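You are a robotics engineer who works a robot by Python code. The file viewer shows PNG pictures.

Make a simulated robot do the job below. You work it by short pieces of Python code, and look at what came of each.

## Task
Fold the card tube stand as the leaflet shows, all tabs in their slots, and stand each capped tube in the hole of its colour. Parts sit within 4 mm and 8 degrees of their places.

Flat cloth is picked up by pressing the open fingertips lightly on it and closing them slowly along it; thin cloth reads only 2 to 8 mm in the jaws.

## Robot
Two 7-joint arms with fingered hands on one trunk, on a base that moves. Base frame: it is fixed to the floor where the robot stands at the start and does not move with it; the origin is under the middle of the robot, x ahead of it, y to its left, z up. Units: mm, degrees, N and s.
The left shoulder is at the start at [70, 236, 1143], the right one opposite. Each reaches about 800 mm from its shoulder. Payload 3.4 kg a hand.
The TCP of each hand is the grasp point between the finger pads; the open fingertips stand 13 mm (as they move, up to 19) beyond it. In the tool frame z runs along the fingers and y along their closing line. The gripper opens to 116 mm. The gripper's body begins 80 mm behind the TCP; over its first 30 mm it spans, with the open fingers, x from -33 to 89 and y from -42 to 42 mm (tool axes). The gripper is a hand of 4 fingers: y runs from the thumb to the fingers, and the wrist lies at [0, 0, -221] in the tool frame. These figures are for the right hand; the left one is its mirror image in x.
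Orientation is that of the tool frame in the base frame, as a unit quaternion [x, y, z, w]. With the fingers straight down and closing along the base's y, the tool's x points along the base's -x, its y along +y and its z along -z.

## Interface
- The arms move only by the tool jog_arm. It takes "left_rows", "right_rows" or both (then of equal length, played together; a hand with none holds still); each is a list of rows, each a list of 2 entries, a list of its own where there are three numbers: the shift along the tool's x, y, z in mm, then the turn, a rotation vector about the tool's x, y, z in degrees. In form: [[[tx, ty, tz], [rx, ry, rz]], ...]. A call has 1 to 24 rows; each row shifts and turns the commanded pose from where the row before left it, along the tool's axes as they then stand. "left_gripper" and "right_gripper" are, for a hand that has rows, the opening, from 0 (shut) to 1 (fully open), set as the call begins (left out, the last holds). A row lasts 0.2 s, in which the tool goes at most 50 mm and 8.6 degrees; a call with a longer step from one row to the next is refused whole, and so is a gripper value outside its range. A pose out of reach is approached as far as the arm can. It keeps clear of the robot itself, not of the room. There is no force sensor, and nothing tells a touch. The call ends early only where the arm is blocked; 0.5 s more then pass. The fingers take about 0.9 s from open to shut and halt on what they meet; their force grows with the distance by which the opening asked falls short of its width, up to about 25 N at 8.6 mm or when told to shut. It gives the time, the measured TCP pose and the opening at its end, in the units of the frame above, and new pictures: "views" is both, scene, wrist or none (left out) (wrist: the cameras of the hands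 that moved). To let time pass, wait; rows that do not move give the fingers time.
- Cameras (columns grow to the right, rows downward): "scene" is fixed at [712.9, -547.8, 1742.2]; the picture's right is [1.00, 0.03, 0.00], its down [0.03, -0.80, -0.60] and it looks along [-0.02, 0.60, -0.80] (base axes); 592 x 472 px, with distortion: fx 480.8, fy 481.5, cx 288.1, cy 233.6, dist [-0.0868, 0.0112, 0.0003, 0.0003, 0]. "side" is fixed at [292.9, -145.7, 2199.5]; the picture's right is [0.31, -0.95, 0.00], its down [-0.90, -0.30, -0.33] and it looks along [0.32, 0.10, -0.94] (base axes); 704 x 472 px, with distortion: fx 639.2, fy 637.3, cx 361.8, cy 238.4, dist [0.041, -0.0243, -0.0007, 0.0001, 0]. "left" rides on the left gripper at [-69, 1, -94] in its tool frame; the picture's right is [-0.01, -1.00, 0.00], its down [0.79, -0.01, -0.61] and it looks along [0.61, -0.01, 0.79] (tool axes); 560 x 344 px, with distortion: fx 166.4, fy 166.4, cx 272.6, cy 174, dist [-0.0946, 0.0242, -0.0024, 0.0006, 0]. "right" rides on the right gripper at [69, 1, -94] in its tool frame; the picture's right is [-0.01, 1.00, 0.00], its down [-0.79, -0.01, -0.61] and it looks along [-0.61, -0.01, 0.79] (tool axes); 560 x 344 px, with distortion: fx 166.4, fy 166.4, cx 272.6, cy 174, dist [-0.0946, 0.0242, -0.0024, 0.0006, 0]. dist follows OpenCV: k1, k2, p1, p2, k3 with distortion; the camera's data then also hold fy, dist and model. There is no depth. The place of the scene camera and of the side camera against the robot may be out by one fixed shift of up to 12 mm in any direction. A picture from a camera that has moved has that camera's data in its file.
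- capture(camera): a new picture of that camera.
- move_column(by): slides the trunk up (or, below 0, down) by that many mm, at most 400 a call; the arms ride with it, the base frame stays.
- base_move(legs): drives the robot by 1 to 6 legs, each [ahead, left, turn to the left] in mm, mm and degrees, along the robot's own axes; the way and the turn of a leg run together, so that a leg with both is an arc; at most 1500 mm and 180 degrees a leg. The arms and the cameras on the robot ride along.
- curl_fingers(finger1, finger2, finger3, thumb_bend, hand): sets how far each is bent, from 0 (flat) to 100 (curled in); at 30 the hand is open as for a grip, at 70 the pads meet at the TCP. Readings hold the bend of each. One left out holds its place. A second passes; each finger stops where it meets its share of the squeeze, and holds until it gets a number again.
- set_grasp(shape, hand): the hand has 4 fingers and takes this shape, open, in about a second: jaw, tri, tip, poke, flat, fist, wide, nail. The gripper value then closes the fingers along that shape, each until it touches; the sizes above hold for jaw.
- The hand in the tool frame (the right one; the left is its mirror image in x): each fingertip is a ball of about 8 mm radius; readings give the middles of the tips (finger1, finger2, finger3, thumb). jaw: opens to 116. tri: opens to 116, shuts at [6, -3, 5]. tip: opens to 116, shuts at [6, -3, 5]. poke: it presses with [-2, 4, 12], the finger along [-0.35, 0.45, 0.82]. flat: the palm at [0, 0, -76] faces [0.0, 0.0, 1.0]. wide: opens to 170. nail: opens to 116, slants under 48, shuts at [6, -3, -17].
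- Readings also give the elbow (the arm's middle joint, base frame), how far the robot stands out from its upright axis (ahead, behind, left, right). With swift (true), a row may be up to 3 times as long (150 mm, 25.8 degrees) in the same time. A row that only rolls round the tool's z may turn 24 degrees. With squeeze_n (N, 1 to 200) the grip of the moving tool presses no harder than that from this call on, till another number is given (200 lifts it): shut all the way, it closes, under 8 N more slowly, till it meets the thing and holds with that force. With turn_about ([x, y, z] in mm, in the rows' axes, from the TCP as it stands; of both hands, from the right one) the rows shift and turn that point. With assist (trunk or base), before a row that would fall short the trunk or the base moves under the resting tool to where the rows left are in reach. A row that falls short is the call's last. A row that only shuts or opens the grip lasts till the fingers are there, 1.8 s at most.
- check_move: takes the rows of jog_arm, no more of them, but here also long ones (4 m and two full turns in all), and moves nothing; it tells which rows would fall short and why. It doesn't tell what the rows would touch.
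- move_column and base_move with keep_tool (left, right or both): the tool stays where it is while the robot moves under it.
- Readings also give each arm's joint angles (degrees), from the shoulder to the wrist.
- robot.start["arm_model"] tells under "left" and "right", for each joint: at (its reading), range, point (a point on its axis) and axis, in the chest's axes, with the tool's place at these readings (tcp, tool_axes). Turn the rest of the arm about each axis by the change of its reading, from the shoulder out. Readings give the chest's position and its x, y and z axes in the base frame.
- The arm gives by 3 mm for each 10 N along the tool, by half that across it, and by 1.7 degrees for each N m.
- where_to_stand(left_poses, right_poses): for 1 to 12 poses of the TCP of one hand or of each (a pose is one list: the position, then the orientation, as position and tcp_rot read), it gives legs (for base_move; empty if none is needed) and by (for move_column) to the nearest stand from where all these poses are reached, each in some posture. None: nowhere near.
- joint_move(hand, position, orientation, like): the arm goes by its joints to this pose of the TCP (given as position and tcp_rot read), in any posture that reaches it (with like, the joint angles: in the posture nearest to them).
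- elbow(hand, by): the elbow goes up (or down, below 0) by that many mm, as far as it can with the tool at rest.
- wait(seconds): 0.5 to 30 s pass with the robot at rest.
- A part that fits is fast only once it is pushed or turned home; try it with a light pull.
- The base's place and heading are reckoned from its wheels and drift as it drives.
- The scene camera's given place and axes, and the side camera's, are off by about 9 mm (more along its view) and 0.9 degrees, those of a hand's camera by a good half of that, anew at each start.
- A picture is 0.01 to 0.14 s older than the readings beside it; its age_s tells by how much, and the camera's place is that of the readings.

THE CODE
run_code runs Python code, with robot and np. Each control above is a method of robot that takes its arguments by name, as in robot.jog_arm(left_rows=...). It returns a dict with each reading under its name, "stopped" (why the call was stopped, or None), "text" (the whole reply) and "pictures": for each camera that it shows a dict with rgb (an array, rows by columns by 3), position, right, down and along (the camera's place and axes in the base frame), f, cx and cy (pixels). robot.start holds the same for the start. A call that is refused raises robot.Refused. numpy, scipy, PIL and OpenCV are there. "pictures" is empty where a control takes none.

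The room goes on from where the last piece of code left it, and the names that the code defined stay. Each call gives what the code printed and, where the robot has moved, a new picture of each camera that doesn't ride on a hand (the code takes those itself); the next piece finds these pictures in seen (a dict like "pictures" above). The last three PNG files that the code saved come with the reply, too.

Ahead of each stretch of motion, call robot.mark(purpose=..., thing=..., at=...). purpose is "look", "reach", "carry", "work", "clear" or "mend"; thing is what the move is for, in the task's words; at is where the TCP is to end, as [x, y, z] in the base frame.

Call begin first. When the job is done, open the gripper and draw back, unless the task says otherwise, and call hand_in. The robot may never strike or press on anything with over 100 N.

Request:
begin()

```text
The code runs in /workdir/runs/start0.
time_s: 0.0
left_position: [435.4, 190.6, 1033.9]
left_tcp_rot: [0.0, 1.0, 0.0, 0.0]
left_opening: 116.0
left_shape: jaw
left_bend: [30.0, 30.0, 30.0, 30.0]
left_fingertips: [[-19.3, 66.3, 5.3], [18.9, 65.7, 4.3], [19.1, -65.6, 4.9], [-18.7, -66.3, 4.8]]
left_joint angles: [81.2, 46.3, -59.0, 109.0, -87.8, 115.2, -28.4]
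left_elbow: [277.3, 417.5, 1125.0]
right_position: [426.6, -207.7, 1094.6]
right_tcp_rot: [0.0, 1.0, 0.0, -0.001]
right_opening: 115.9
right_shape: jaw
right_bend: [30.0, 30.0, 30.0, 30.0]
right_fingertips: [[18.9, 65.6, 4.7], [-19.9, 66.3, 4.6], [-18.6, -66.0, 4.4], [18.4, -65.9, 4.7]]
right_joint angles: [97.9, 50.0, -68.0, 105.9, -76.5, 115.2, 149.8]
right_elbow: [261.8, -427.5, 1181.8]
trunk travel left (down, up): [-650.0, 290.0]
robot x, y, heading: [-1.1, 1.6, -0.0]
stands out: [531.0, 263.0, 491.0, 501.0]
chest position: [3.7, -0.4, 1145.1]
chest axes: [[1.0, 0.0, -0.0028], [0.0, 1.0, 0.0001], [0.0028, -0.0001, 1.0]]
at 0 s; pictures: scene, side
```

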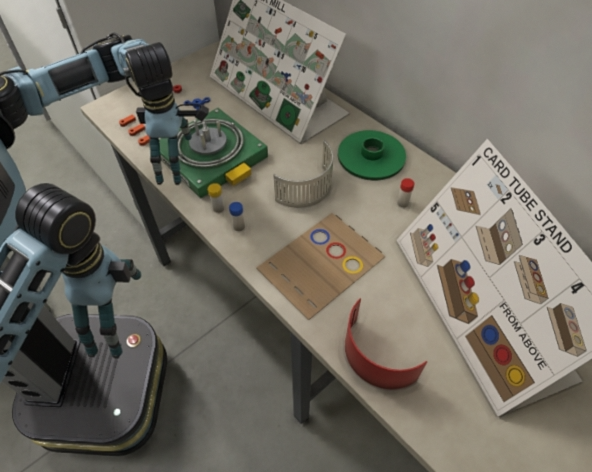

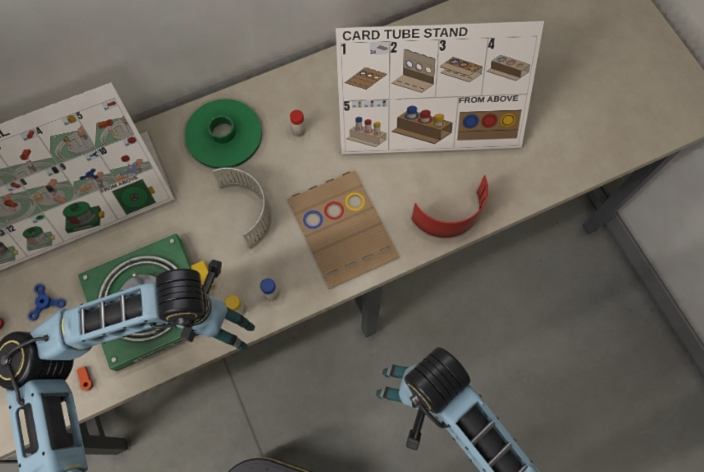

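```python
import numpy as np, cv2
from PIL import Image
print(robot.start.keys())
for k,v in robot.start.items():
    if k!='pictures': print(k, v)
for c,p in robot.start['pictures'].items():
    print(c,{k:v for k,v in p.items() if k!='rgb'})
def crop(p,box,s,name):
    im=Image.fromarray(p['rgb'] if isinstance(p,dict) else p).crop(box)
    im=im.resize((im.width*s,im.height*s),Image.BICUBIC); im.save(name)
P=robot.start['pictures']
crop(P['side'],(330,15,550,160),6,'a.png')
crop(P['scene'],(390,130,592,420),4,'b.png')
crop(P['side'],(270,155,420,300),7,'c.png')
```

```text
dict_keys(['stopped', 'text', 'time_s', 'left_position', 'left_tcp_rot', 'left_opening', 'left_shape', 'left_bend', 'left_fingertips', 'left_joint angles', 'left_elbow', 'right_position', 'right_tcp_rot', 'right_opening', 'right_shape', 'right_bend', 'right_fingertips', 'right_joint angles', 'right_elbow', 'trunk travel left (down, up)', 'robot x, y, heading', 'stands out', 'chest position', 'chest axes', 'pictures', 'arm_model'])
stopped None
text time_s: 0.0
left_position: [435.4, 190.6, 1033.9]
left_tcp_rot: [0.0, 1.0, 0.0, 0.0]
left_opening: 116.0
left_shape: jaw
left_bend: [30.0, 30.0, 30.0, 30.0]
left_fingertips: [[-19.3, 66.3, 5.3], [18.9, 65.7, 4.3], [19.1, -65.6, 4.9], [-18.7, -66.3, 4.8]]
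left_joint angles: [81.2, 46.3, -59.0, 109.0, -87.8, 115.2, -28.4]
left_elbow: [277.3, 417.5, 1125.0]
right_position: [426.6, -207.7, 1094.6]
right_tcp_rot: [0.0, 1.0, 0.0, -0.001]
right_opening: 115.9
right_shape: jaw
right_bend: [30.0, 30.0, 30.0, 30.0]
right_fingertips: [[18.9, 65.6, 4.7], [-19.9, 66.3, 4.6], [-18.6, -66.0, 4.4], [18.4, -65.9, 4.7]]
right_joint angles: [97.9, 50.0, -68.0, 105.9, -76.5, 115.2, 149.8]
right_elbow: [261.8, -427.5, 1181.8]
trunk travel left (down, up): [-650.0, 290.0]
robot x, y, heading: [-1.1, 1.6, -0.0]
stands out: [531.0, 263.0, 491.0, 501.0]
chest position: [3.7, -0.4, 1145.1]
chest axes: [[1.0, 0.0, -0.0028], [0.0, 1.0, 0.0001], [0.0028, -0.0001, 1.0]]
time_s 0.0
left_position [435.4, 190.6, 1033.9]
left_tcp_rot [0.0, 1.0, 0.0, 0.0]
left_opening 116.0
left_shape jaw
left_bend [30.0, 30.0, 30.0, 30.0]
left_fingertips [[-19.3, 66.3, 5.3], [18.9, 65.7, 4.3], [19.1, -65.6, 4.9], [-18.7, -66.3, 4.8]]
left_joint angles [81.2, 46.3, -59.0, 109.0, -87.8, 115.2, -28.4]
left_elbow [277.3, 417.5, 1125.0]
right_position [426.6, -207.7, 1094.6]
right_tcp_rot [0.0, 1.0, 0.0, -0.001]
right_opening 115.9
right_shape jaw
right_bend [30.0, 30.0, 30.0, 30.0]
right_fingertips [[18.9, 65.6, 4.7], [-19.9, 66.3, 4.6], [-18.6, -66.0, 4.4], [18.4, -65.9, 4.7]]
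right_joint angles [97.9, 50.0, -68.0, 105.9, -76.5, 115.2, 149.8]
right_elbow [261.8, -427.5, 1181.8]
trunk travel left (down, up) [-650.0, 290.0]
robot x, y, heading [-1.1, 1.6, -0.0]
stands out [531.0, 263.0, 491.0, 501.0]
chest position [3.7, -0.4, 1145.1]
chest axes [[1.0, 0.0, -0.0028], [0.0, 1.0, 0.0001], [0.0028, -0.0001, 1.0]]
arm_model {'left': {'at': [81.22, 46.31, -58.96, 109.05, -87.85, 115.21, -28.44], 'range': [[-66.0, 170.0], [-23.0, 147.0], [-147.0, 147.0], [2.0, 144.0], [-164.0, 164.0], [-115.0, 115.0], [-172.0, 172.0]], 'point': [[66.8, 169.3, 0.3], [66.8, 236.2, 0.3], [122.9, 295.5, -8.2], [273.4, 417.0, -16.1], [340.0, 353.8, 26.5], [428.6, 189.6, 114.9], [428.9, 189.6, 59.9]], 'axis': [[0.0, -1.0, 0.0001], [0.1499, 0.0001, 0.9887], [-0.683, -0.7231, 0.1036], [0.2402, -0.3563, -0.903], [-0.4292, 0.7954, -0.428], [0.8791, 0.4766, 0.0042], [-0.0048, 0.0001, 1.0]], 'slides': [False, False, False, False, False, False, False], 'tcp': [429.7, 189.6, -106.5], 'tool_axes': [[-1.0, -0.0004, -0.0048], [-0.0004, 1.0, -0.0001], [0.0048, -0.0001, -1.0]]}, 'right': {'at': [97.85, 50.02, -67.99, 105.85, -76.52, 115.2, 149.84], 'range': [[-66.0, 170.0], [-23.0, 147.0], [-147.0, 147.0], [2.0, 144.0], [-164.0, 164.0], [-115.0, 115.0], [-172.0, 172.0]], 'point': [[66.8, -169.1, 0.3], [66.8, -236.0, 0.3], [119.0, -298.9, 7.7], [259.5, -428.5, 38.3], [326.1, -369.0, 86.0], [419.5, -207.5, 174.3], [419.8, -207.5, 119.3]], 'axis': [[0.0, -1.0, 0.0001], [0.1394, -0.0001, -0.9902], [0.6362, -0.7663, 0.0896], [-0.4136, -0.2407, 0.878], [0.4527, 0.7824, 0.4277], [-0.8646, 0.5025, -0.004], [0.0046, -0.0001, -1.0]], 'slides': [False, False, False, False, False, False, False], 'tcp': [420.5, -207.5, -47.2], 'tool_axes': [[-1.0, 0.0001, -0.0046], [0.0001, 1.0, -0.0001], [0.0046, -0.0001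, -1.0]]}}
scene {'position': array([ 712.9, -547.8, 1742.2]), 'right': array([0.9995, 0.0319, 0.    ]), 'down': array([ 0.0256, -0.8014, -0.5976]), 'along': array([-0.0191,  0.5973, -0.8018]), 'f': 480.8, 'cx': 288.1, 'cy': 233.6, 'fy': 481.5, 'dist': array([-0.0868,  0.0112,  0.0003,  0.0003,  0.    ]), 'model': 'radial', 'age_s': 0.047}
right {'position': array([ 358. , -206.3, 1189. ]), 'right': array([ 8.6e-03,  1.0e+00, -1.0e-04]), 'down': array([ 0.7947, -0.0068,  0.607 ]), 'along': array([ 0.607 , -0.0053, -0.7948]), 'f': 166.4, 'cx': 272.6, 'cy': 174.0, 'fy': 166.4, 'dist': array([-0.0946,  0.0242, -0.0024,  0.0006,  0.    ]), 'model': 'radial', 'age_s': 0.036}
left {'position': array([ 505.7,  190.7, 1128.2]), 'right': array([ 1.01e-02, -1.00e+00, -6.00e-04]), 'down': array([-0.796 , -0.0084,  0.6053]), 'along': array([-0.6052, -0.0057, -0.796 ]), 'f': 166.4, 'cx': 272.6, 'cy': 174.0, 'fy': 166.4, 'dist': array([-0.0946,  0.0242, -0.0024,  0.0006,  0.    ]), 'model': 'radial', 'age_s': 0.038}
side {'position': array([ 292.9, -145.7, 2199.5]), 'right': array([ 0.3136, -0.9495,  0.    ]), 'down': array([-0.8955, -0.2958, -0.3325]), 'along': array([ 0.3158,  0.1043, -0.9431]), 'f': 639.2, 'cx': 361.8, 'cy': 238.4, 'fy': 637.3, 'dist': array([ 0.041 , -0.0243, -0.0007,  0.0001,  0.    ]), 'model': 'radial', 'age_s': 0.022}
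at 0 s; pictures: a.png, b.png, c.png
```

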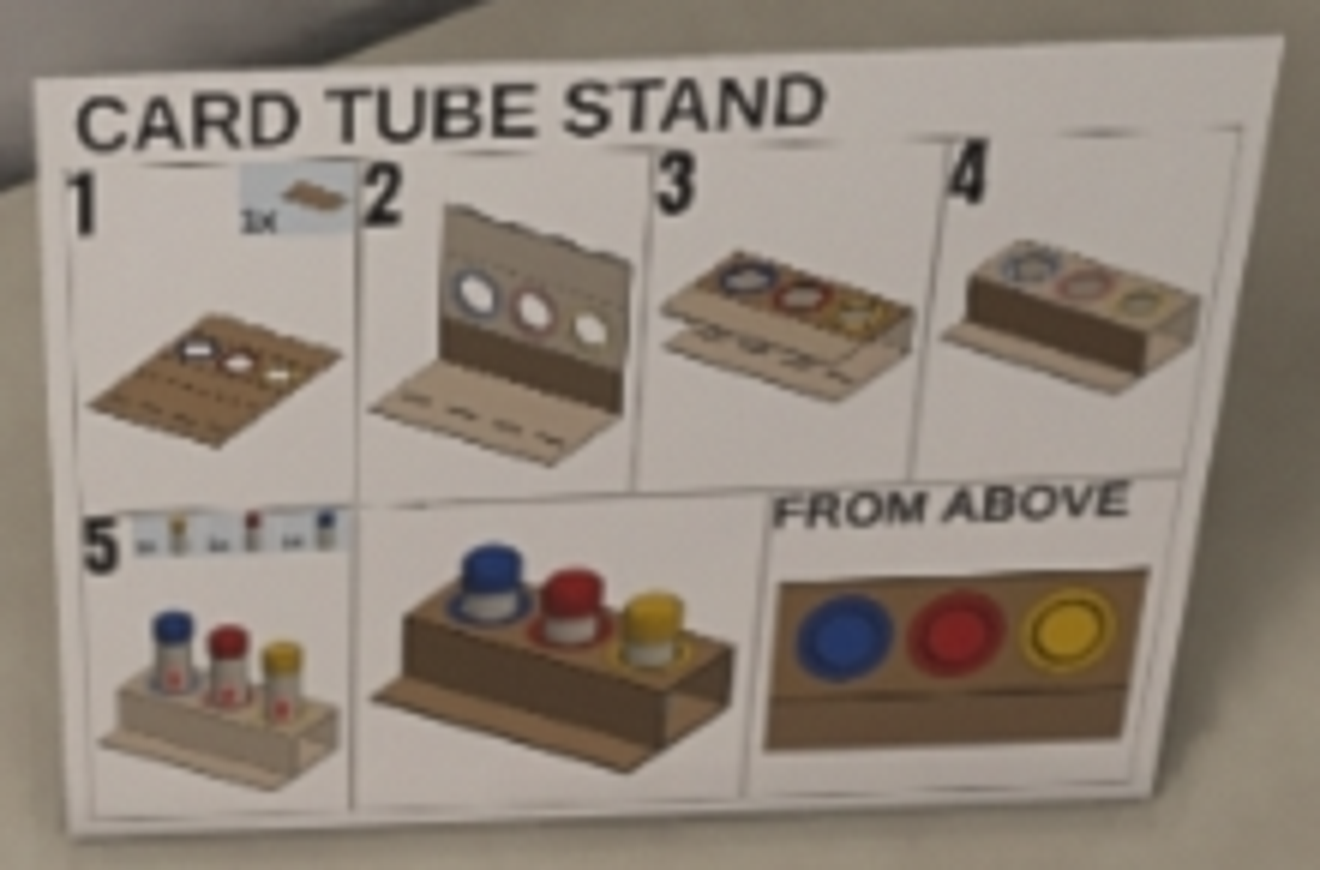

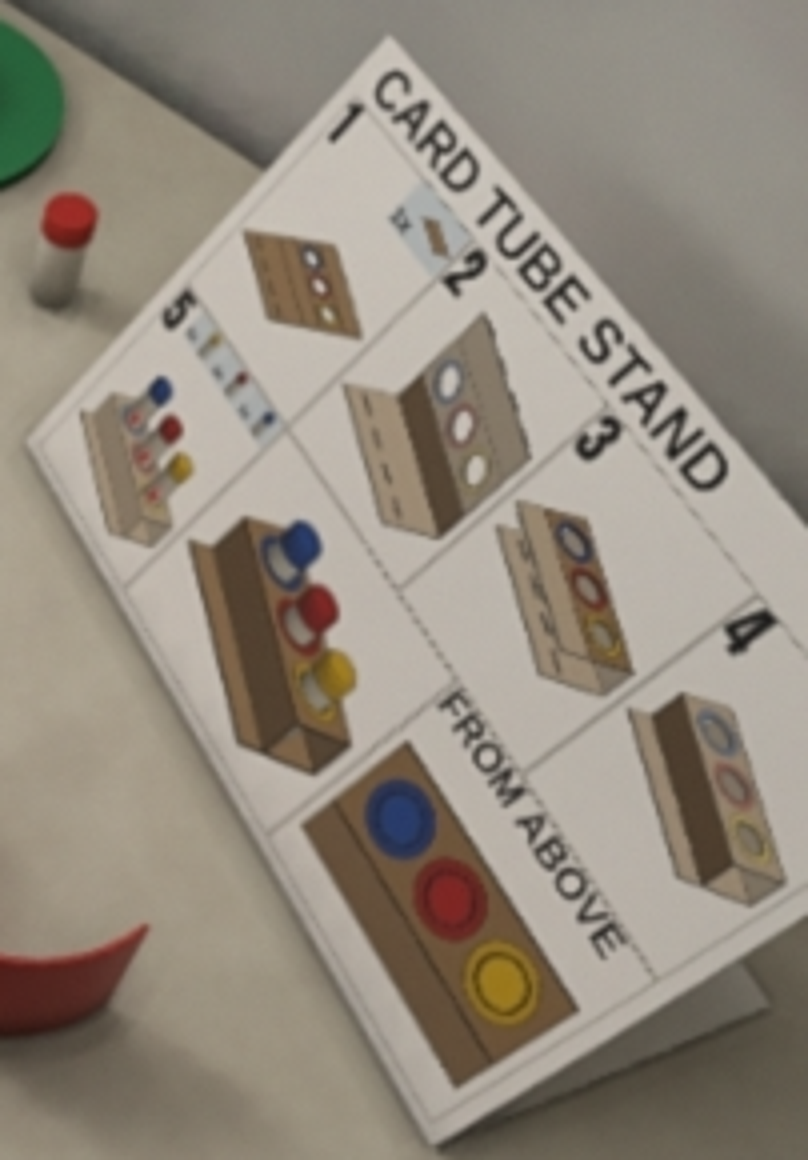

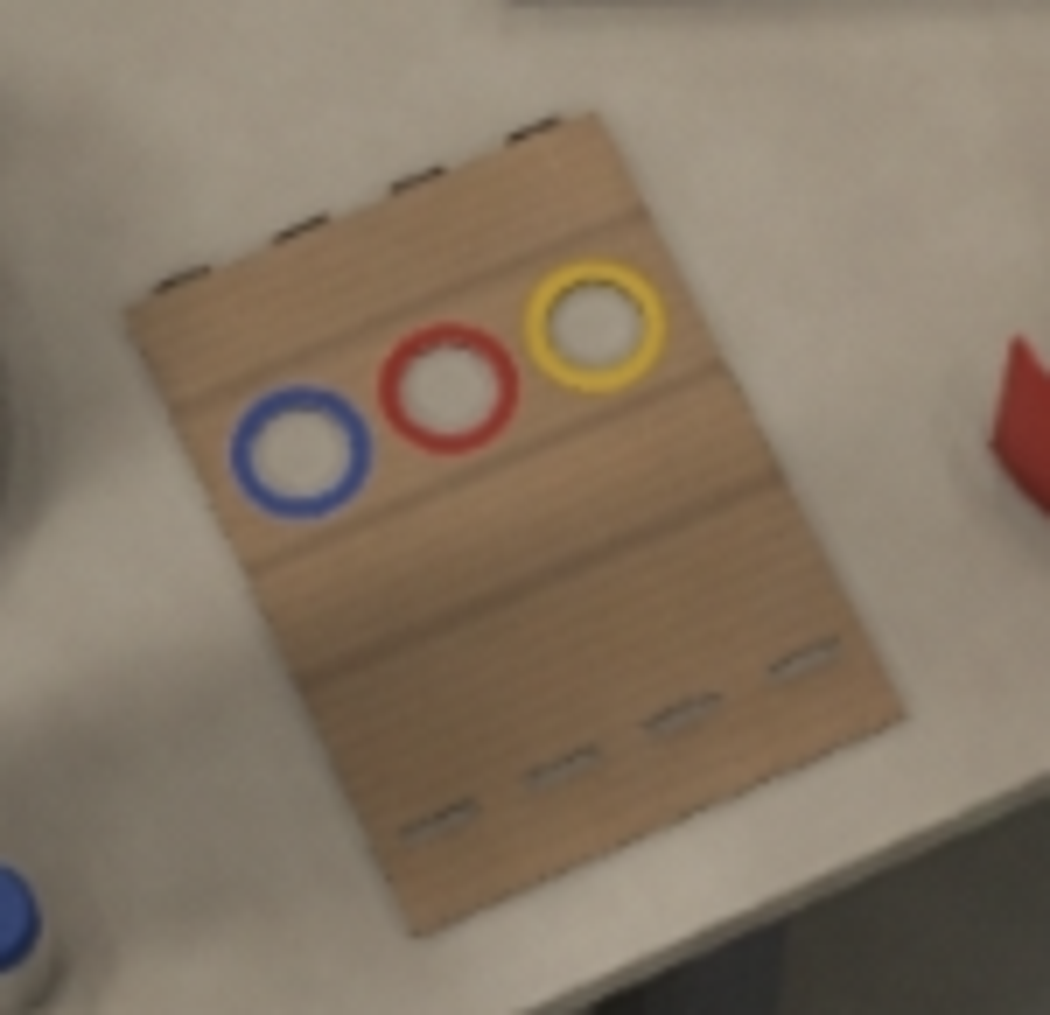

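```python
from scipy.spatial.transform import Rotation as Rot
np.set_printoptions(precision=2,suppress=True,linewidth=160)
def ray(p,uv):
    K=np.array([[p['f'],0,p['cx']],[0,p.get('fy',p['f']),p['cy']],[0,0,1]])
    n=cv2.undistortPointsIter(np.array([[uv]],float),K,np.array(p['dist']),None,None,(cv2.TERM_CRITERIA_COUNT|cv2.TERM_CRITERIA_EPS,100,1e-9))[0,0]
    d=np.array(p['right'])*n[0]+np.array(p['down'])*n[1]+np.array(p['along'])
    return np.array(p['position'],float),d/np.linalg.norm(d)
def proj(p,X):
    X=np.atleast_2d(np.array(X,float))-p['position']
    c=np.stack([X@p['right'],X@p['down'],X@p['along']],1)
    K=np.array([[p['f'],0,p['cx']],[0,p.get('fy',p['f']),p['cy']],[0,0,1]])
    return cv2.projectPoints(c,np.zeros(3),np.zeros(3),K,np.array(p['dist']))[0][:,0]
def tri(obs):
    A=np.zeros((3,3));b=np.zeros(3);rs=[]
    for p,uv in obs:
        o,d=ray(p,uv);M=np.eye(3)-np.outer(d,d);A+=M;b+=M@o;rs.append((o,M))
    X=np.linalg.solve(A,b)
    return X,[np.linalg.norm(M@(X-o)) for o,M in rs]
def onz(p,uv,z):
    o,d=ray(p,uv);return o+d*(z-o[2])/d[2]
def unc(xy,box,s): return ((xy[0]+.5)/s-.5+box[0],(xy[1]+.5)/s-.5+box[1])
crop(P['scene'],(245,200,395,330),8,'a.png')
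crop(P['scene'],(190,130,440,300),5,'b.png')
crop(P['side'],(170,90,510,330),4,'c.png')
```

```text
at 0 s; pictures: a.png, b.png, c.png
```

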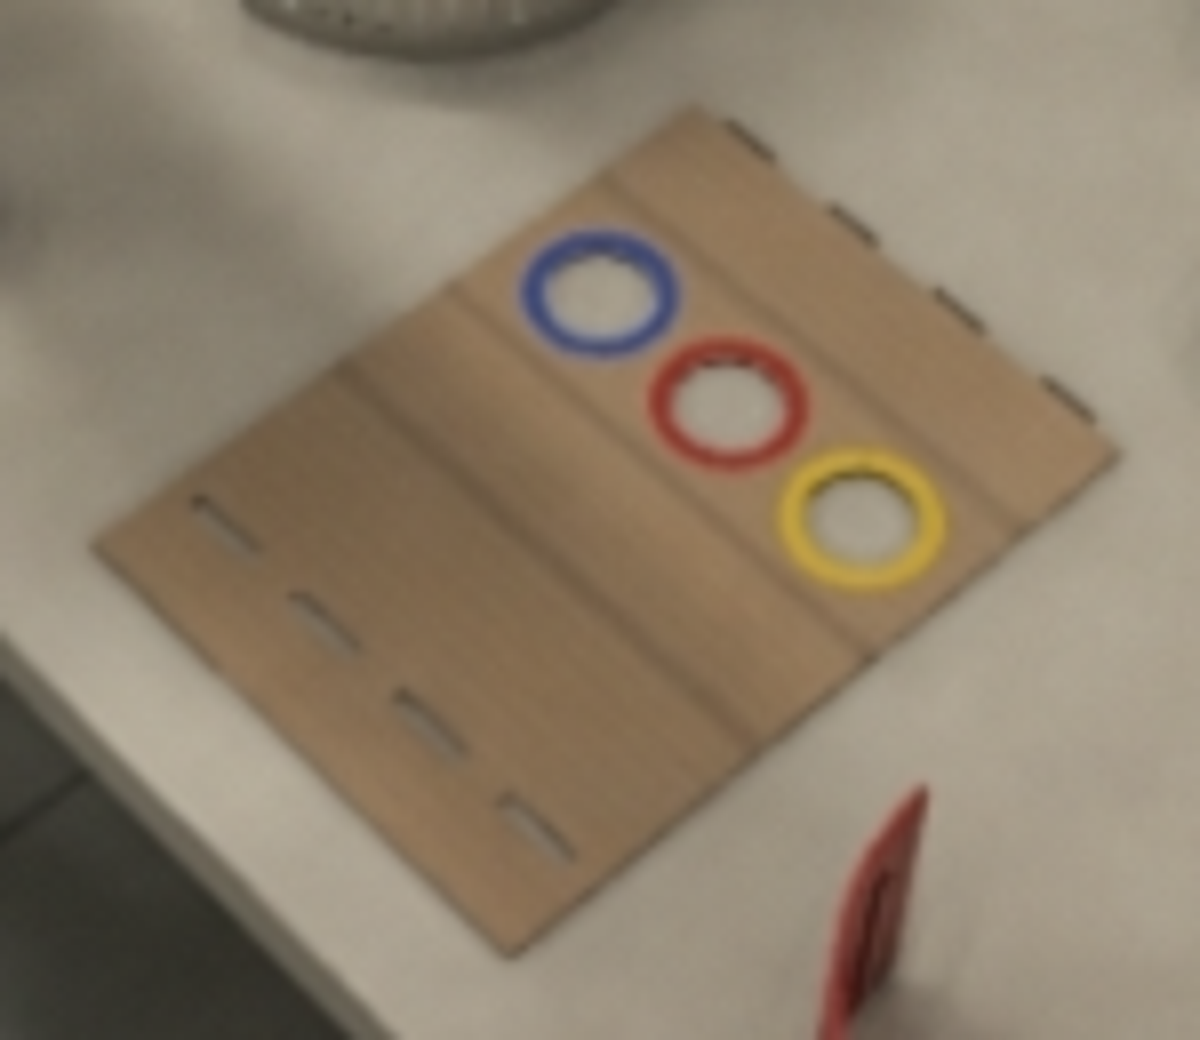

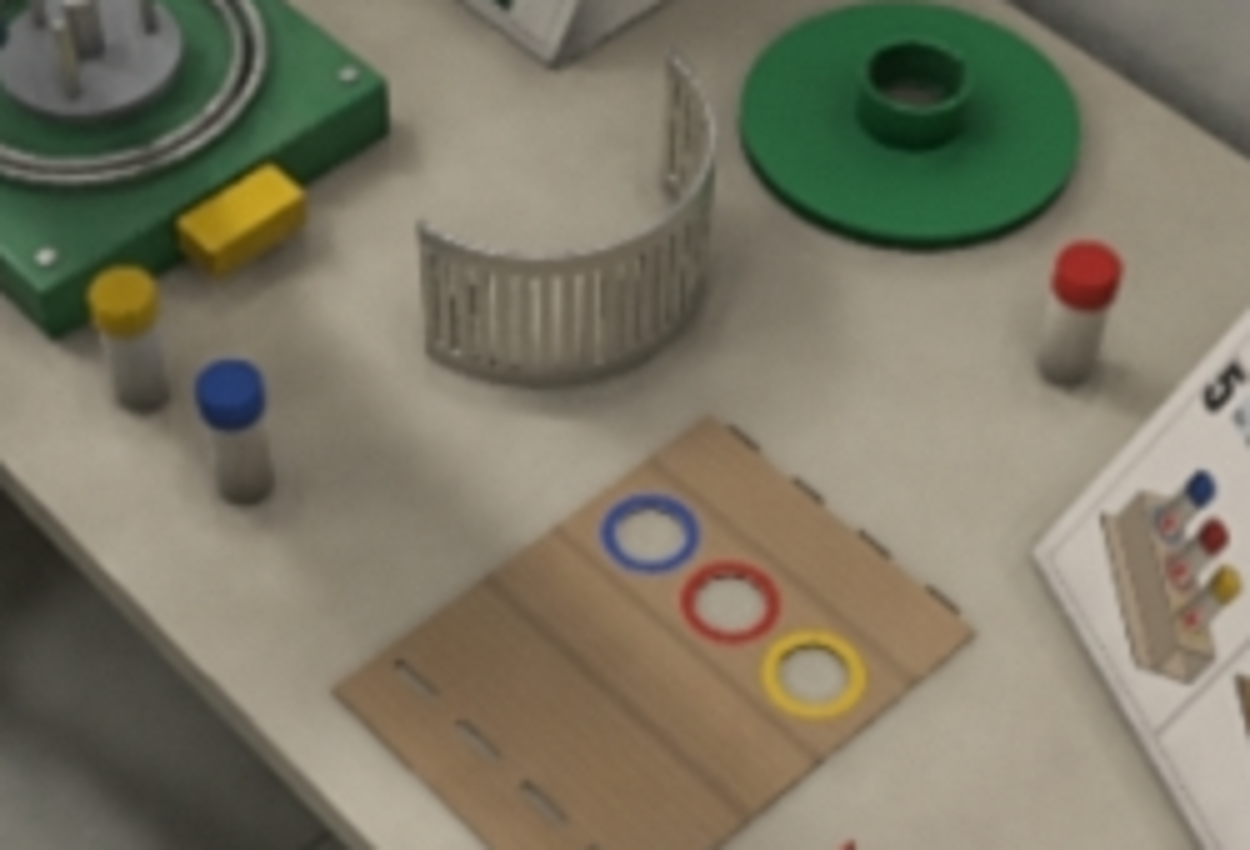

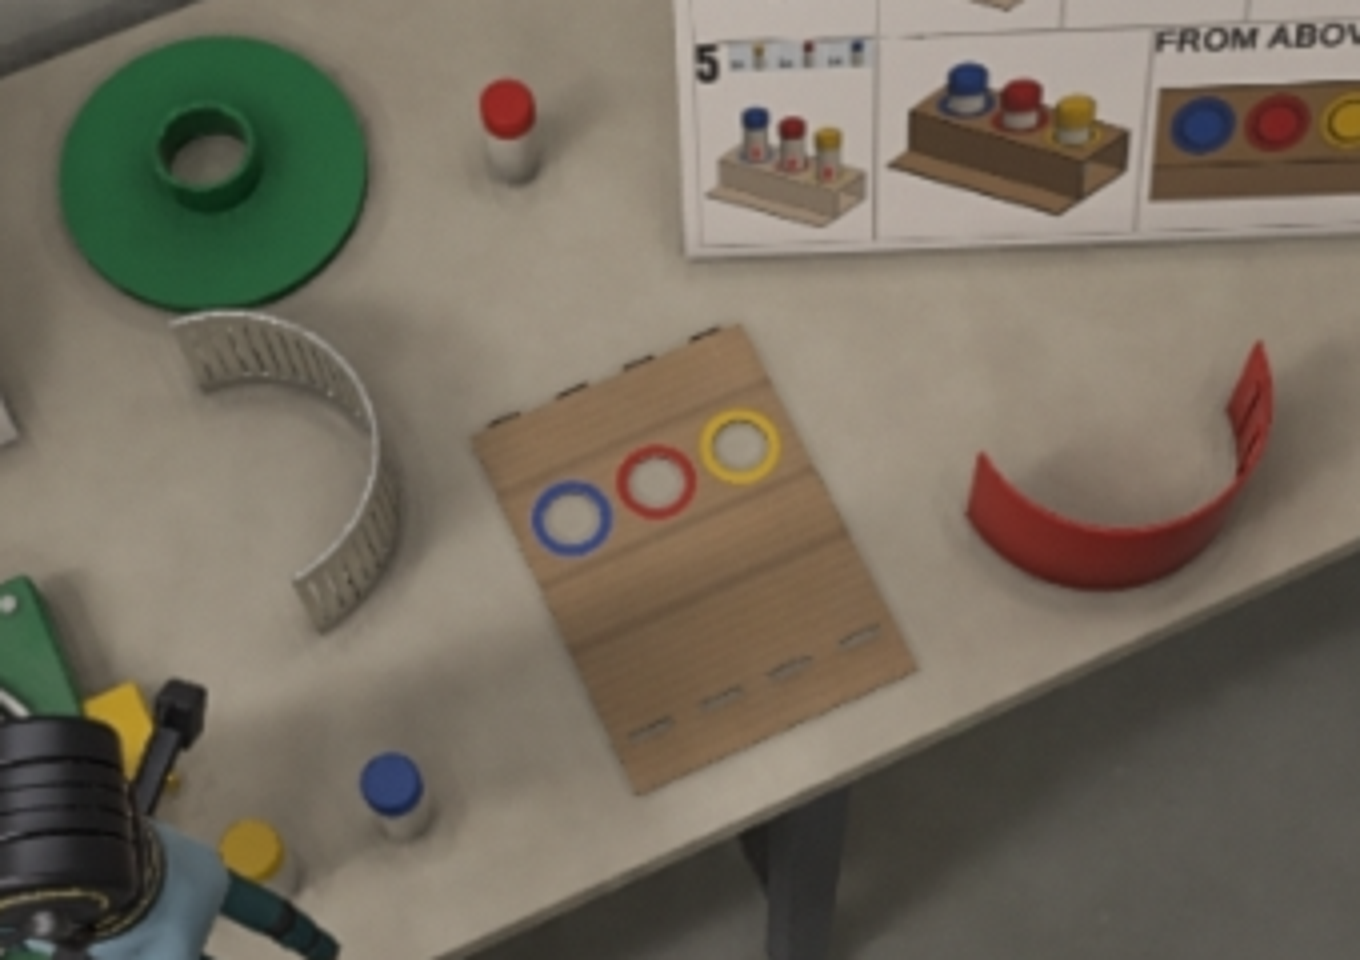

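```python
bs=((245,200,395,330),8); bd=((270,155,420,300),7)
pts={'NL':((90,546),(416,940)),'NR':((511,960),(908,716)),'FL':((695,103),(124,314)),'FR':((1123,455),(594,111)),
'blue':((601,293),(301,452)),'red':((729,404),(448,388)),'yel':((862,519),(596,326)),
'c1L':((335,368),(303,688)),'c1R':((762,748),(780,480)),'c2L':((450,285),(253,574)),'c2R':((872,657),(723,364)),'c3L':((603,173),(176,409)),'c3R':((1030,532),(645,209)),
's1':((227,527),(441,822)),'s2':((326,624),(563,768)),'s3':((431,725),(683,713)),'s4':((537,828),(804,659)),
't1':((750,140),(184,280)),'t4':((1070,400),(534,129))}
X0={}
for k,(a,b) in pts.items():
    X,e=tri([(P['scene'],unc(a,*bs)),(P['side'],unc(b,*bd))]);X0[k]=X;print(k,X,np.round(e,1))
bs2=((190,130,440,300),5); bd2=((170,90,510,330),4)
for k,(a,b) in {'Ycap':((123,290),(251,847)),'Bcap':((230,383),(391,779)),'Rcap':((1087,264),(507,103))}.items():
    X,e=tri([(P['scene'],unc(a,*bs2)),(P['side'],unc(b,*bd2))]);X0[k]=X;print(k,X,np.round(e,1))
u=(X0['FL']+X0['FR']-X0['NL']-X0['NR']);u/=np.linalg.norm(u)
v=(X0['FL']+X0['NL']-X0['FR']-X0['NR']);v/=np.linalg.norm(v)
print(u,v,np.degrees(np.arctan2(u[1],u[0])),np.degrees(np.arctan2(v[1],v[0])))
O=(X0['NL']+X0['NR'])/2
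for k,X in X0.items(): print(k,np.array([(X-O)@u,(X-O)@v,(X-O)@np.cross(u,v)]))
Image.fromarray(P['left']['rgb']).resize((1120,688)).save('a.png')
Image.fromarray(P['right']['rgb']).resize((1120,688)).save('b.png')
```

```text
NL [619.67  39.47 819.55] [1.2 1.2]
NR [740.14 -87.07 820.7 ] [1.3 1.3]
FL [793.46 203.   823.55] [2.6 2.6]
FR [914.91  78.43 820.46] [2.6 2.6]
blue [764.66 130.04 823.48] [1.9 1.9]
red [801.62  91.59 822.93] [1.9 1.9]
yel [838.07  52.05 823.97] [2.2 2.2]
c1L [687.26 101.61 822.32] [1.2 1.2]
c1R [806.87 -22.07 820.79] [3. 3.]
c2L [719.49 130.5  824.5 ] [2.3 2.3]
c2R [839.12   7.93 821.67] [2.1 2.1]
c3L [765.52 174.02 825.11] [1.8 1.8]
c3R [885.66  50.61 821.02] [2.8 2.8]
s1 [658.32  44.32 823.67] [1.4 1.4]
s2 [687.6   12.95 824.  ] [1.4 1.4]
s3 [717.57 -17.86 823.15] [1.3 1.3]
s4 [746.78 -49.58 824.7 ] [1.2 1.2]
t1 [810.11 187.57 825.68] [2.2 2.2]
t4 [900.41  94.93 824.03] [2.5 2.5]
Ycap [512.73 211.32 896.77] [1. 1.]
Bcap [569.47 155.08 897.66] [0.8 0.8]
Rcap [968.47 236.22 903.06] [2.5 2.5]
[0.73 0.69 0.01] [-0.69  0.72  0.01] 43.348865727667 133.93179703282928
NL [-0.38 87.35 -1.06]
NR [  0.38 -87.35   1.06]
FL [238.29  84.57   1.06]
FR [241.06 -89.42  -1.06]
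blue [167.26  52.     1.75]
red [167.73  -1.34   1.48]
yel [167.11 -55.09   2.84]
c1L [91.45 85.23  0.99]
c1R [ 93.52 -86.84   0.42]
c2L [134.73  83.68   2.84]
c2R [137.57 -87.61   0.96]
c3L [198.08  83.09   2.95]
c3R [200.71 -89.16  -0.19]
s1 [31.1  64.05  2.94]
s2 [30.85 21.15  3.52]
s3 [ 31.49 -21.84   2.91]
s4 [ 30.97 -64.94   4.7 ]
t1 [239.81  61.91   3.31]
t4 [241.88 -67.46   2.38]
Ycap [ 40.43 285.74  74.71]
Bcap [ 43.1  205.87  76.03]
Rcap [388.96 -12.49  79.93]
at 0 s; pictures: a.png, b.png
```

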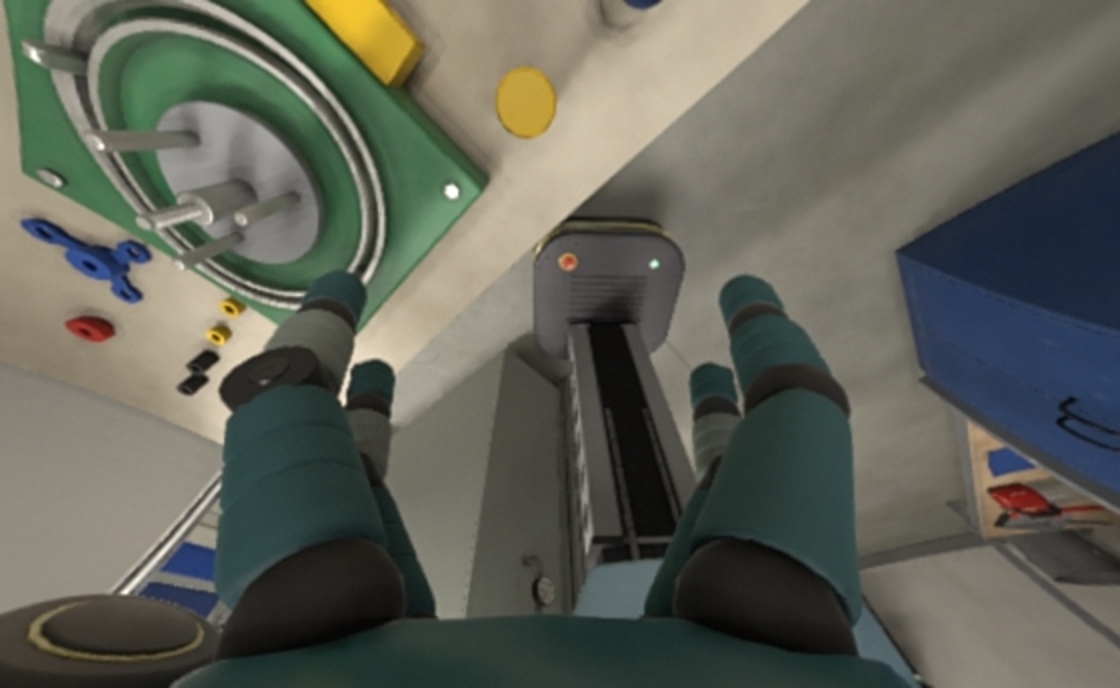

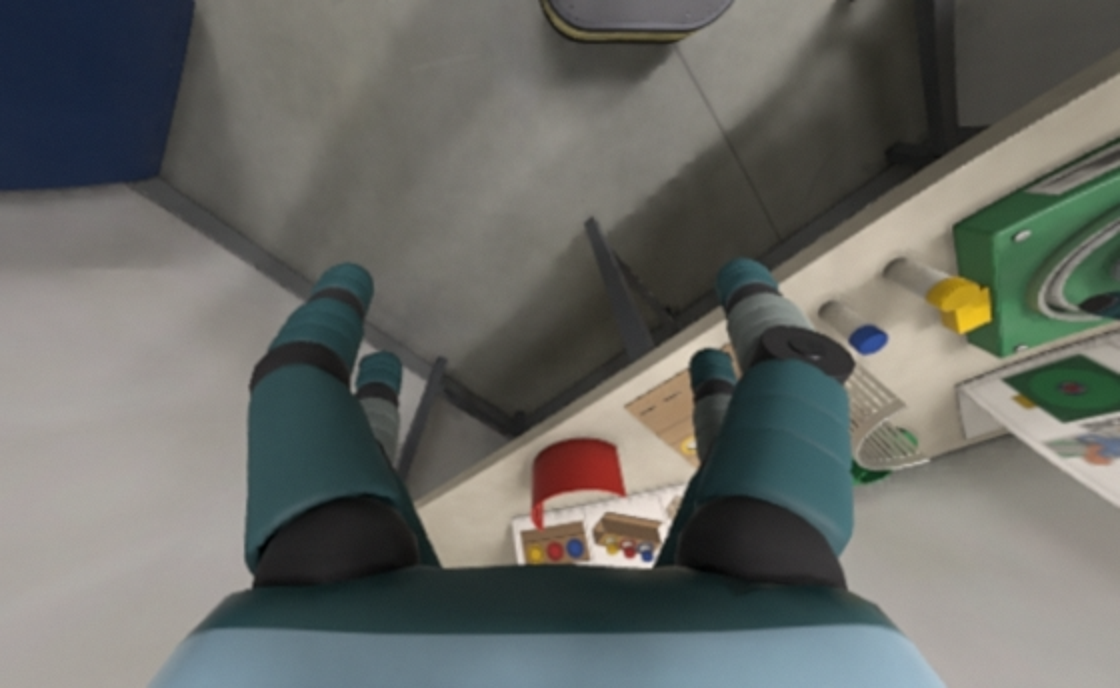

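```python
ZT=820.
ang=np.radians(43.6);U=np.array([np.cos(ang),np.sin(ang),0]);V=np.array([-np.sin(ang),np.cos(ang),0]);Z=np.array([0,0,1.])
O=np.array([680,-24,ZT]);CF=np.stack([U,V,Z],1)
def toC(X): return (np.array(X)-O)@CF
def toW(c): return O+CF@np.array(c,float)
S=P['side'];C=P['scene']
print('table edge',[toC(onz(S,p,ZT)) for p in [unc((530,1008),*bd),unc((1045,775),*bd),(600,178),(100,418)]], toC(onz(C,unc((0,632),*bs),ZT)),toC(onz(C,unc((398,1038),*bs),ZT)))
print('red arc ends',toC(tri([(S,unc((982,455),*bd2)),(C,unc((925,787),*bs))])[0]),toC(tri([(S,unc((1260,343),*bd2)),(C,(426,362))])[0]),toC(onz(S,unc((1100,590),*bd2),ZT)),toC(onz(S,unc((968,515),*bd2),ZT)))
print('grey arc',toC(tri([(S,unc((295,580),*bd2)),(C,unc((420,222),*bs2))])[0]),toC(onz(S,unc((400,510),*bd2),ZT)),toC(onz(S,unc((380,580),*bd2),ZT)))
print('leaflet',[toC(tri([(S,a),(C,b)])[0]) for a,b in [((342,154),(397,240)),((335,28),(487,139)),((522,148),(499,416))]])
print('leg foot',toC(onz(S,(370,335),0)),toC(onz(C,(302,421),0)))
print('cabinet floor pts',onz(P['right'],(80,88),0),onz(P['right'],(5,93),0),onz(P['left'],(462,188),0),onz(P['right'],(260,212),0))
print('base front',onz(P['left'],(305,112),250),onz(C,(165,370),200),onz(C,(90,445),200))
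AM=robot.start['arm_model']
def fk(h,q,full=False):
    m=AM[h];R=np.eye(3);t=np.zeros(3);ps=[];ax=[]
    for i in range(7):
        a=np.array(m['axis'][i]);a/=np.linalg.norm(a);p=np.array(m['point'][i])
        ps.append(R@p+t);ax.append(R@a)
        Ri=Rot.from_rotvec(a*np.radians(q[i]-m['at'][i])).as_matrix()
        t=R@(p-Ri@p)+t;R=R@Ri
    T=R@np.array(m['tcp'])+t;A=R@np.array(m['tool_axes']).T
    return (T,A,np.array(ps),np.array(ax)) if full else (T,A)
for h in('left','right'):
    q=np.zeros(7);T,A,ps,ax=fk(h,q,True);print(h,T,A,ps,ax,sep='\n')
```

```text
table edge [array([-36.97,  64.4 ,   0.  ]), array([ -37.8 , -117.93,    0.  ]), array([ -27.78, -600.55,    0.  ]), array([-50.12, 628.62,   0.  ])] [-35.8   82.07   0.  ] [-35.78 -83.76   0.  ]
red arc ends [  69.73 -153.97   98.88] [  64.97 -323.69   94.38] [  -2.8  -201.88    0.  ] [  70.7  -154.49    0.  ]
grey arc [161.06 209.25  98.39] [213.97 141.12   0.  ] [178.99 168.06   0.  ]
leaflet [array([290.4 , -78.45,   8.73]), array([ 425.9 , -134.66,  283.19]), array([ 125.25, -478.47,    0.53])]
leg foot [   3.27  -26.49 -820.  ] [  14.07  -82.18 -820.  ]
cabinet floor pts [  512.94 -1541.39     0.  ] [  561.53 -2047.8      0.  ] [ -516.86 -1723.88     0.  ] [1790.19 -357.17    0.  ]
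base front [246.3   19.32 250.  ] [283.47  21.26 200.  ] [  90.42 -230.98  200.  ]
left
[  68.95  235.95 -798.18]
[[-0.  1.  0.]
 [ 1.  0. -0.]
 [-0.  0. -1.]]
[[  66.8   169.3     0.3 ]
 [  66.81  236.2     0.29]
 [  67.05  236.13  -81.78]
 [  96.2   236.1  -273.15]
 [  67.84  236.04 -370.32]
 [  68.36  236.01 -576.78]
 [  68.49  235.97 -631.78]]
[[ 0. -1.  0.]
 [ 1.  0.  0.]
 [-0.  0.  1.]
 [ 0. -1.  0.]
 [-0.  0.  1.]
 [ 0. -1.  0.]
 [-0.  0.  1.]]
right
[  69.1  -236.02 -798.22]
[[ 0.  1.  0.]
 [ 1. -0. -0.]
 [-0.  0. -1.]]
[[  66.8  -169.1     0.3 ]
 [  66.79 -236.      0.31]
 [  67.07 -236.02  -81.77]
 [  96.3  -236.01 -273.12]
 [  67.91 -236.04 -370.31]
 [  68.49 -236.11 -576.71]
 [  68.62 -236.07 -631.72]]
[[ 0. -1.  0.]
 [-1. -0. -0.]
 [ 0. -0. -1.]
 [-0. -1.  0.]
 [ 0. -0. -1.]
 [-0. -1.  0.]
 [ 0. -0. -1.]]
at 0 s; pictures: none, as the robot has not moved
```

```python
from scipy.optimize import least_squares
def ik(h,T,A,q0,w=0.02,qref=None):
    rg=np.array(AM[h]['range']);mid=rg.mean(1);qref=np.array(q0 if qref is None else qref,float)
    def f(q):
        t,a=fk(h,q)
        return np.r_[t-T,200*Rot.from_matrix(a@A.T).as_rotvec(),w*(q-qref)]
    r=least_squares(f,np.clip(q0,rg[:,0]+1.1,rg[:,1]-1.1),bounds=(rg[:,0]+1,rg[:,1]-1),max_nfev=60)
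    return r.x,np.linalg.norm(r.fun[:6])
def Rz(d): return Rot.from_euler('z',d,degrees=True).as_matrix()
def oriC(phi,s=-1,yaw=0):
    # tool axes in the card frame; wrist lies in direction phi (u,z); tool x = s*v
    p=np.radians(phi);z=-np.array([np.cos(p),0,np.sin(p)]);x=np.array([0,s,0.]);y=np.cross(z,x)
    return Rz(yaw)@np.stack([x,y,z],1)
def test(h,st,poses,q0,verbose=True):
    su,sv,hd,cz=st;q=np.array(q0,float);out=[]
    for c,A in poses:
        T=Rz(-hd)@(np.array(c,float)-[su,sv,cz-ZT])-[3.7,0,0];a=Rz(-hd)@A
        q,e=ik(h,T,a,q);t,_,ps,_=fk(h,q,True)
        if verbose: print(h,np.round(c),np.round(q),'err %.1f'%e,'elb',np.round(ps[3]),'wr',np.round(ps[5]))
        out.append(e)
    return out
qR=robot.start['right_joint angles'];qL=robot.start['left_joint angles']
for s in(-1,1):
  for st in[(-400,0,25,1250),(-380,30,15,1200)]:
    print(s,st)
    test('right',st,[((100,-43,200),oriC(90,s)),((215,-43,0),oriC(82,s)),((92,-43,125),oriC(90,s)),((35,-43,100),oriC(135,s)),((25,-43,90),oriC(170,s)),((20,-43,77),oriC(200,s)),((60,0,60),oriC(120,s)),((60,0,40),oriC(70,s))],qR)
    test('left',st,[((-60,150,150),oriC(110,s,-15)),((-5,70,-40),oriC(140,s,-15))],qL)
```

```text
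-1 (-400, 0, 25, 1250)
right [100 -43 200] [ 80.  63. -81. 114. -94.  93.  75.] err 0.0 elb [ 216. -466.  -20.] wr [ 431. -250.   -8.]
right [215 -43   0] [ 65.  35. -85.  51. -95.  76.  41.] err 0.0 elb [ 285. -370. -100.] wr [ 563. -312. -211.]
right [ 92 -43 125] [  69.   62.  -82.  113. -103.   85.   76.] err 0.0 elb [ 213. -464.  -49.] wr [ 424. -247.  -84.]
right [ 35 -43 100] [  86.   48. -132.  140. -163.   96.  133.] err 0.1 elb [ 264. -425.  -32.] wr [ 230. -157. -173.]
right [ 25 -43  90] [  84.   19. -146.  126. -163.  114.  158.] err 51.8 elb [ 327. -309.  -51.] wr [ 208. -120. -258.]
right [ 20 -43  77] [  75.   11. -146.  104. -163.  114.  159.] err 140.0 elb [ 324. -273.  -90.] wr [ 249.  -99. -329.]
right [60  0 60] [  96.   38. -134.  125. -140.   72.  130.] err 0.0 elb [ 295. -390.    6.] wr [ 313. -148. -178.]
right [60  0 40] [  78.   44. -107.   89.  -78.   73.   65.] err 0.0 elb [ 275. -408.  -51.] wr [ 482. -226. -182.]
left [-60 150 150] [  50.   26.  -70.  125. -135.   95.   44.] err 0.0 elb [ 271.  331. -158.] wr [310.  41. -72.]
left [ -5  70 -40] [ -25.  -22.  -19.   91. -163.   30.  -55.] err 20.2 elb [ -14.  125. -238.] wr [ 253.   26. -346.]
-1 (-380, 30, 15, 1200)
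right [100 -43 200] [ 85.  52. -77. 110. -90. 100.  73.] err 0.0 elb [ 258. -433.  -10.] wr [ 441. -195.   42.]
right [215 -43   0] [ 70.  28. -85.  54. -97.  82.  41.] err 0.0 elb [ 307. -340.  -84.] wr [ 582. -232. -161.]
right [ 92 -43 125] [ 76.  53. -80. 112. -98.  92.  73.] err 0.0 elb [ 251. -437.  -40.] wr [ 433. -193.  -33.]
right [ 35 -43 100] [  71.   49. -107.  143. -163.  102.  112.] err 11.5 elb [ 253. -425.  -72.] wr [ 236. -126. -128.]
right [ 25 -43  90] [  95.   14. -146.  136. -163.  114.  155.] err 46.4 elb [ 337. -288.   -1.] wr [ 192. -114. -206.]
right [ 20 -43  77] [  91.    9. -146.  123. -163.  114.  155.] err 139.1 elb [ 340. -261.  -16.] wr [ 227.  -91. -242.]
right [60  0 60] [ 104.   34. -130.  130. -132.   72.  124.] err 0.0 elb [ 304. -369.   39.] wr [ 307. -114. -128.]
right [60  0 40] [  84.   37. -106.   91.  -76.   79.   65.] err 0.0 elb [ 299. -380.  -31.] wr [ 487. -162. -132.]
left [-60 150 150] [  52.   30.  -65.  138. -129.  106.   59.] err 0.0 elb [ 272.  351. -142.] wr [271.  71. -22.]
left [ -5  70 -40] [  91.  -15. -146.  109. -163.   67.  139.] err 15.6 elb [327. 150. -17.] wr [ 222.    8. -266.]
1 (-400, 0, 25, 1250)
right [100 -43 200] [ 116.   52. -146.   79.  -29.   66.  171.] err 170.7 elb [ 241. -441.   60.] wr [ 511. -405.  -76.]
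right [215 -43   0] [  67.   15. -146.    3.  -16.   78.  171.] err 73.8 elb [ 305. -292. -126.] wr [ 578. -378. -230.]
right [ 92 -43 125] [  76.   12. -146.    3.  -22.  104.  171.] err 171.4 elb [ 324. -278.  -87.] wr [ 615. -349. -146.]
right [ 35 -43 100] [  72.   10. -146.    3.  -20.   85.  171.] err 305.9 elb [ 318. -267. -107.] wr [ 605. -325. -191.]
right [ 25 -43  90] [  66.    7. -146.    3.  -20.   58.  171.] err 393.6 elb [ 307. -255. -133.] wr [ 586. -300. -246.]
right [ 20 -43  77] [   9.   33.  -84.   88.  -87. -110.  119.] err 0.0 elb [ 108. -361. -241.] wr [ 170. -129. -429.]
right [60  0 60] [ 13.  40. -48. 125.   7. -96.  79.] err 0.0 elb [ 138. -395. -212.] wr [ 313. -148. -178.]
right [60  0 40] [  26.   26.  -28.   89.   51. -113.   55.] err 0.0 elb [ 201. -341. -215.] wr [ 482. -226. -182.]
left [-60 150 150] [  78.   29.  -94.  125. -121.   77. -122.] err 0.0 elb [313. 345. -55.] wr [310.  41. -72.]
left [ -5  70 -40] [  82.  -17. -146.   91. -163.   52.  -54.] err 31.4 elb [318. 140. -56.] wr [ 257.  -29. -302.]
1 (-380, 30, 15, 1200)
right [100 -43 200] [ 124.   39. -146.   80.  -26.   71.  171.] err 164.2 elb [ 264. -396.  105.] wr [ 539. -320.   -2.]
right [215 -43   0] [  73.    6. -146.    3.  -22.   84.  171.] err 76.4 elb [ 322. -251. -101.] wr [ 614. -292. -178.]
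right [ 92 -43 125] [  83.    3. -146.    3.  -27.  110.  171.] err 169.7 elb [ 336. -233.  -56.] wr [ 639. -254.  -81.]
right [ 35 -43 100] [  80.    1. -146.    3.  -26.   94.  171.] err 306.5 elb [ 332. -222.  -70.] wr [ 634. -232. -111.]
right [ 25 -43  90] [  78.   -1. -146.    3.  -27.   75.  171.] err 396.8 elb [ 329. -214.  -81.] wr [ 629. -213. -135.]
right [ 20 -43  77] [  26.   37. -104.  102.  -82. -114.  112.] err 0.0 elb [ 164. -377. -215.] wr [ 163. -120. -379.]
right [60  0 60] [  29.   39.  -58.  130.   16. -102.   79.] err 0.0 elb [ 191. -389. -192.] wr [ 307. -114. -128.]
right [60  0 40] [  39.   27.  -44.   91.   63. -114.   61.] err 0.0 elb [ 244. -340. -182.] wr [ 487. -163. -132.]
left [-60 150 150] [  79.   36.  -86.  138. -117.   88. -109.] err 0.0 elb [301. 374. -42.] wr [271.  71. -22.]
left [ -5  70 -40] [  91.  -15. -146.  109. -163.   67.  -41.] err 15.6 elb [327. 150. -17.] wr [ 222.    8. -266.]
at 0 s; pictures: none, as the robot has not moved
```

```python
def pose(r,h): return np.array(r[h+'_position'],float),Rot.from_quat(r[h+'_tcp_rot']).as_matrix()
def mkrows(p,A,seq):
    rows=[]
    for q,B in seq:
        rows.append([(A.T@(q-p)).tolist(),np.degrees(Rot.from_matrix(A.T@B).as_rotvec()).tolist()]);p,A=q,B
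    return rows
def Rx(d): return Rot.from_euler('x',d,degrees=True).as_matrix()
def Ry(d): return Rot.from_euler('y',d,degrees=True).as_matrix()
def ori(phi,lean=0,s=-1,yaw=0):
    # lean>0: wrist goes towards +v (left) within the panel's plane
    A=oriC(phi,s);return Rz(yaw)@A@Ry(-s*lean)
print(ori(90,30),ori(90,30,1))
def chk(h,st,poses):
    su,sv,hd,cz=st;seq=[]
    for c,A in poses:
        seq.append((Rz(-hd)@(np.array(c,float)-[su,sv,cz-ZT])+[0,0,1145],Rz(-hd)@A))
    r=robot.check_move(**{h+'_rows':mkrows(*pose(robot.start,h),seq)})
    return r
def foldseq(sg,s=-1,ln=40):
    return [((100,sg*43,200),ori(90,0,s)),((215,sg*43,0),ori(82,0,s)),((92,sg*20,125),ori(90,sg*ln,s)),((35,sg*20,100),ori(135,sg*ln,s)),((25,sg*20,90),ori(160,sg*ln,s)),((20,sg*20,80),ori(180,sg*ln,s)),((20,sg*20,77),ori(200,sg*ln,s)),((30,sg*20,120),ori(130,sg*ln,s)),((60,0,30),ori(70,0,s))]
r=chk('right',(-380,120,0,1150),foldseq(-1));print(r)
```

```text
[[ 0.   -1.   -0.  ]
 [-0.87  0.   -0.5 ]
 [ 0.5   0.   -0.87]] [[-0.    1.   -0.  ]
 [ 0.87  0.   -0.5 ]
 [-0.5  -0.   -0.87]]
{'stopped': None, 'text': 'right hand would fall short: row 5 (row 5: joint 5 at its end (1 is at the shoulder); short by 10.0 mm and 16.0 degrees; another posture of the arm reaches the last pose; with assist the robot looks for a place from which the rows are in reach)\nright fingertips at the last pose, as now bent (base frame): [[376.0, -139.0, 862.0], [376.0, -101.0, 862.0], [500.0, -101.0, 817.0], [500.0, -139.0, 817.0]]', 'right hand would fall short': 'row 5 (row 5: joint 5 at its end (1 is at the shoulder); short by 10.0 mm and 16.0 degrees; another posture of the arm reaches the last pose; with assist the robot looks for a place from which the rows are in reach)', 'right fingertips at the last pose, as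 now bent (base frame)': [[376.0, -139.0, 862.0], [376.0, -101.0, 862.0], [500.0, -101.0, 817.0], [500.0, -139.0, 817.0]], 'pictures': {}}
at 0 s; pictures: scene, side
```

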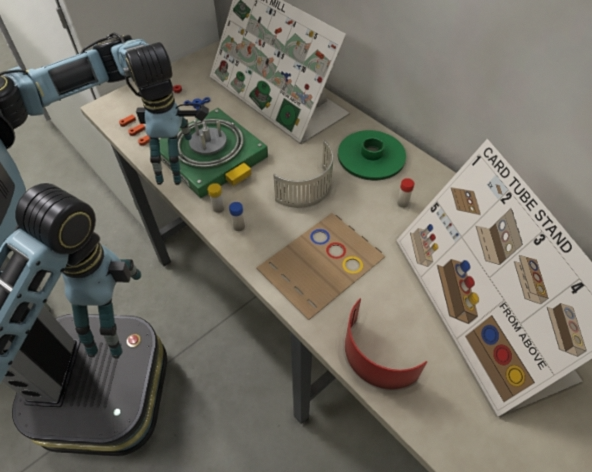

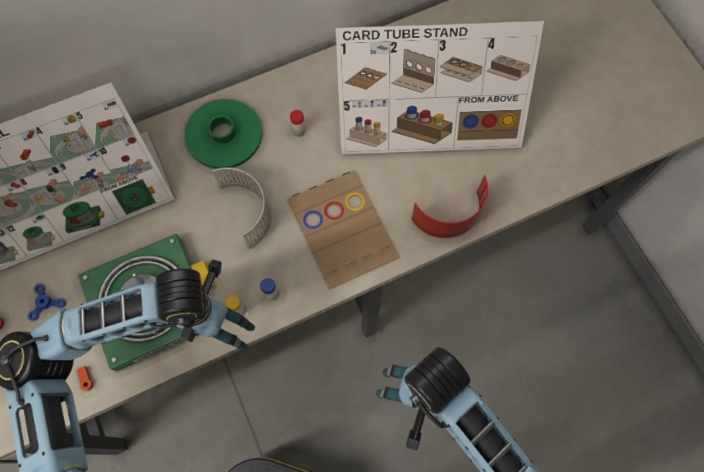

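```python
import time, re
def brief(r,h):
    t=r.get(h+' hand would fall short')
    if t is None: return 'ok'
    m=re.match(r'rows? ([\d, \-to]+)',t);w=re.search(r'\(row \d+: (.{0,16})',t)
    return (m.group(1).strip() if m else t[:20])+':'+(w.group(1) if w else '')
t0=time.time()
for st in [(-380,0,0,1150),(-380,0,0,1050),(-380,0,0,1250),(-350,0,-20,1150),(-420,150,-20,1150),(-480,0,0,1150),(-480,100,0,1150),(-550,0,0,1150),(-400,0,25,1150),(-400,-100,25,1150),(-400,0,25,1050)]:
    print(st,[brief(chk('right',st,foldseq(-1,-1,ln)),'right') for ln in (0,45)],round(time.time()-t0,1))
```

```text
(-380, 0, 0, 1150) ['2, 6, 7, 8:the arm is stret', '2:the arm is stret'] 2.4
(-380, 0, 0, 1050) ['2, 7, 8:the arm is stret', '2, 5, 6, 7, 8:the arm is stret'] 5.1
(-380, 0, 0, 1250) ['2, 6, 7, 8:the arm is stret', '2, 3:the arm is stret'] 7.8
(-350, 0, -20, 1150) ['2, 3, 4, 5, 6, 7, 8, 9:the arm would me', '2, 3, 9:the arm would me'] 12.2
(-420, 150, -20, 1150) ['2, 3, 5, 6, 7, 8:the arm is stret', '2, 3:the arm is stret'] 14.7
(-480, 0, 0, 1150) ['2, 3, 7, 8, 9:the arm is stret', '2, 3, 9:the arm is stret'] 18.7
(-480, 100, 0, 1150) ['2, 3, 5, 6, 7, 8:the arm is stret', '2, 3:the arm is stret'] 21.1
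(-550, 0, 0, 1150) ['1, 2, 3, 6, 7, 8, 9:the arm is stret', '1, 2, 3, 9:the arm is stret'] 25.1
(-400, 0, 25, 1150) ['4, 5, 6, 7, 8, 9:joint 4 at its e', '4, 5, 6, 7, 8, 9:joint 4 at its e'] 28.0
(-400, -100, 25, 1150) ['6, 7, 8:joint 6, 7 at it', '4, 5, 6, 8, 9:joint 4, 5 at it'] 30.8
(-400, 0, 25, 1050) ['4, 5, 6, 7, 8:joint 4 at its e', '4, 5, 6, 7, 8, 9:joint 4 at its e'] 33.6
at 0 s; pictures: scene, side
```

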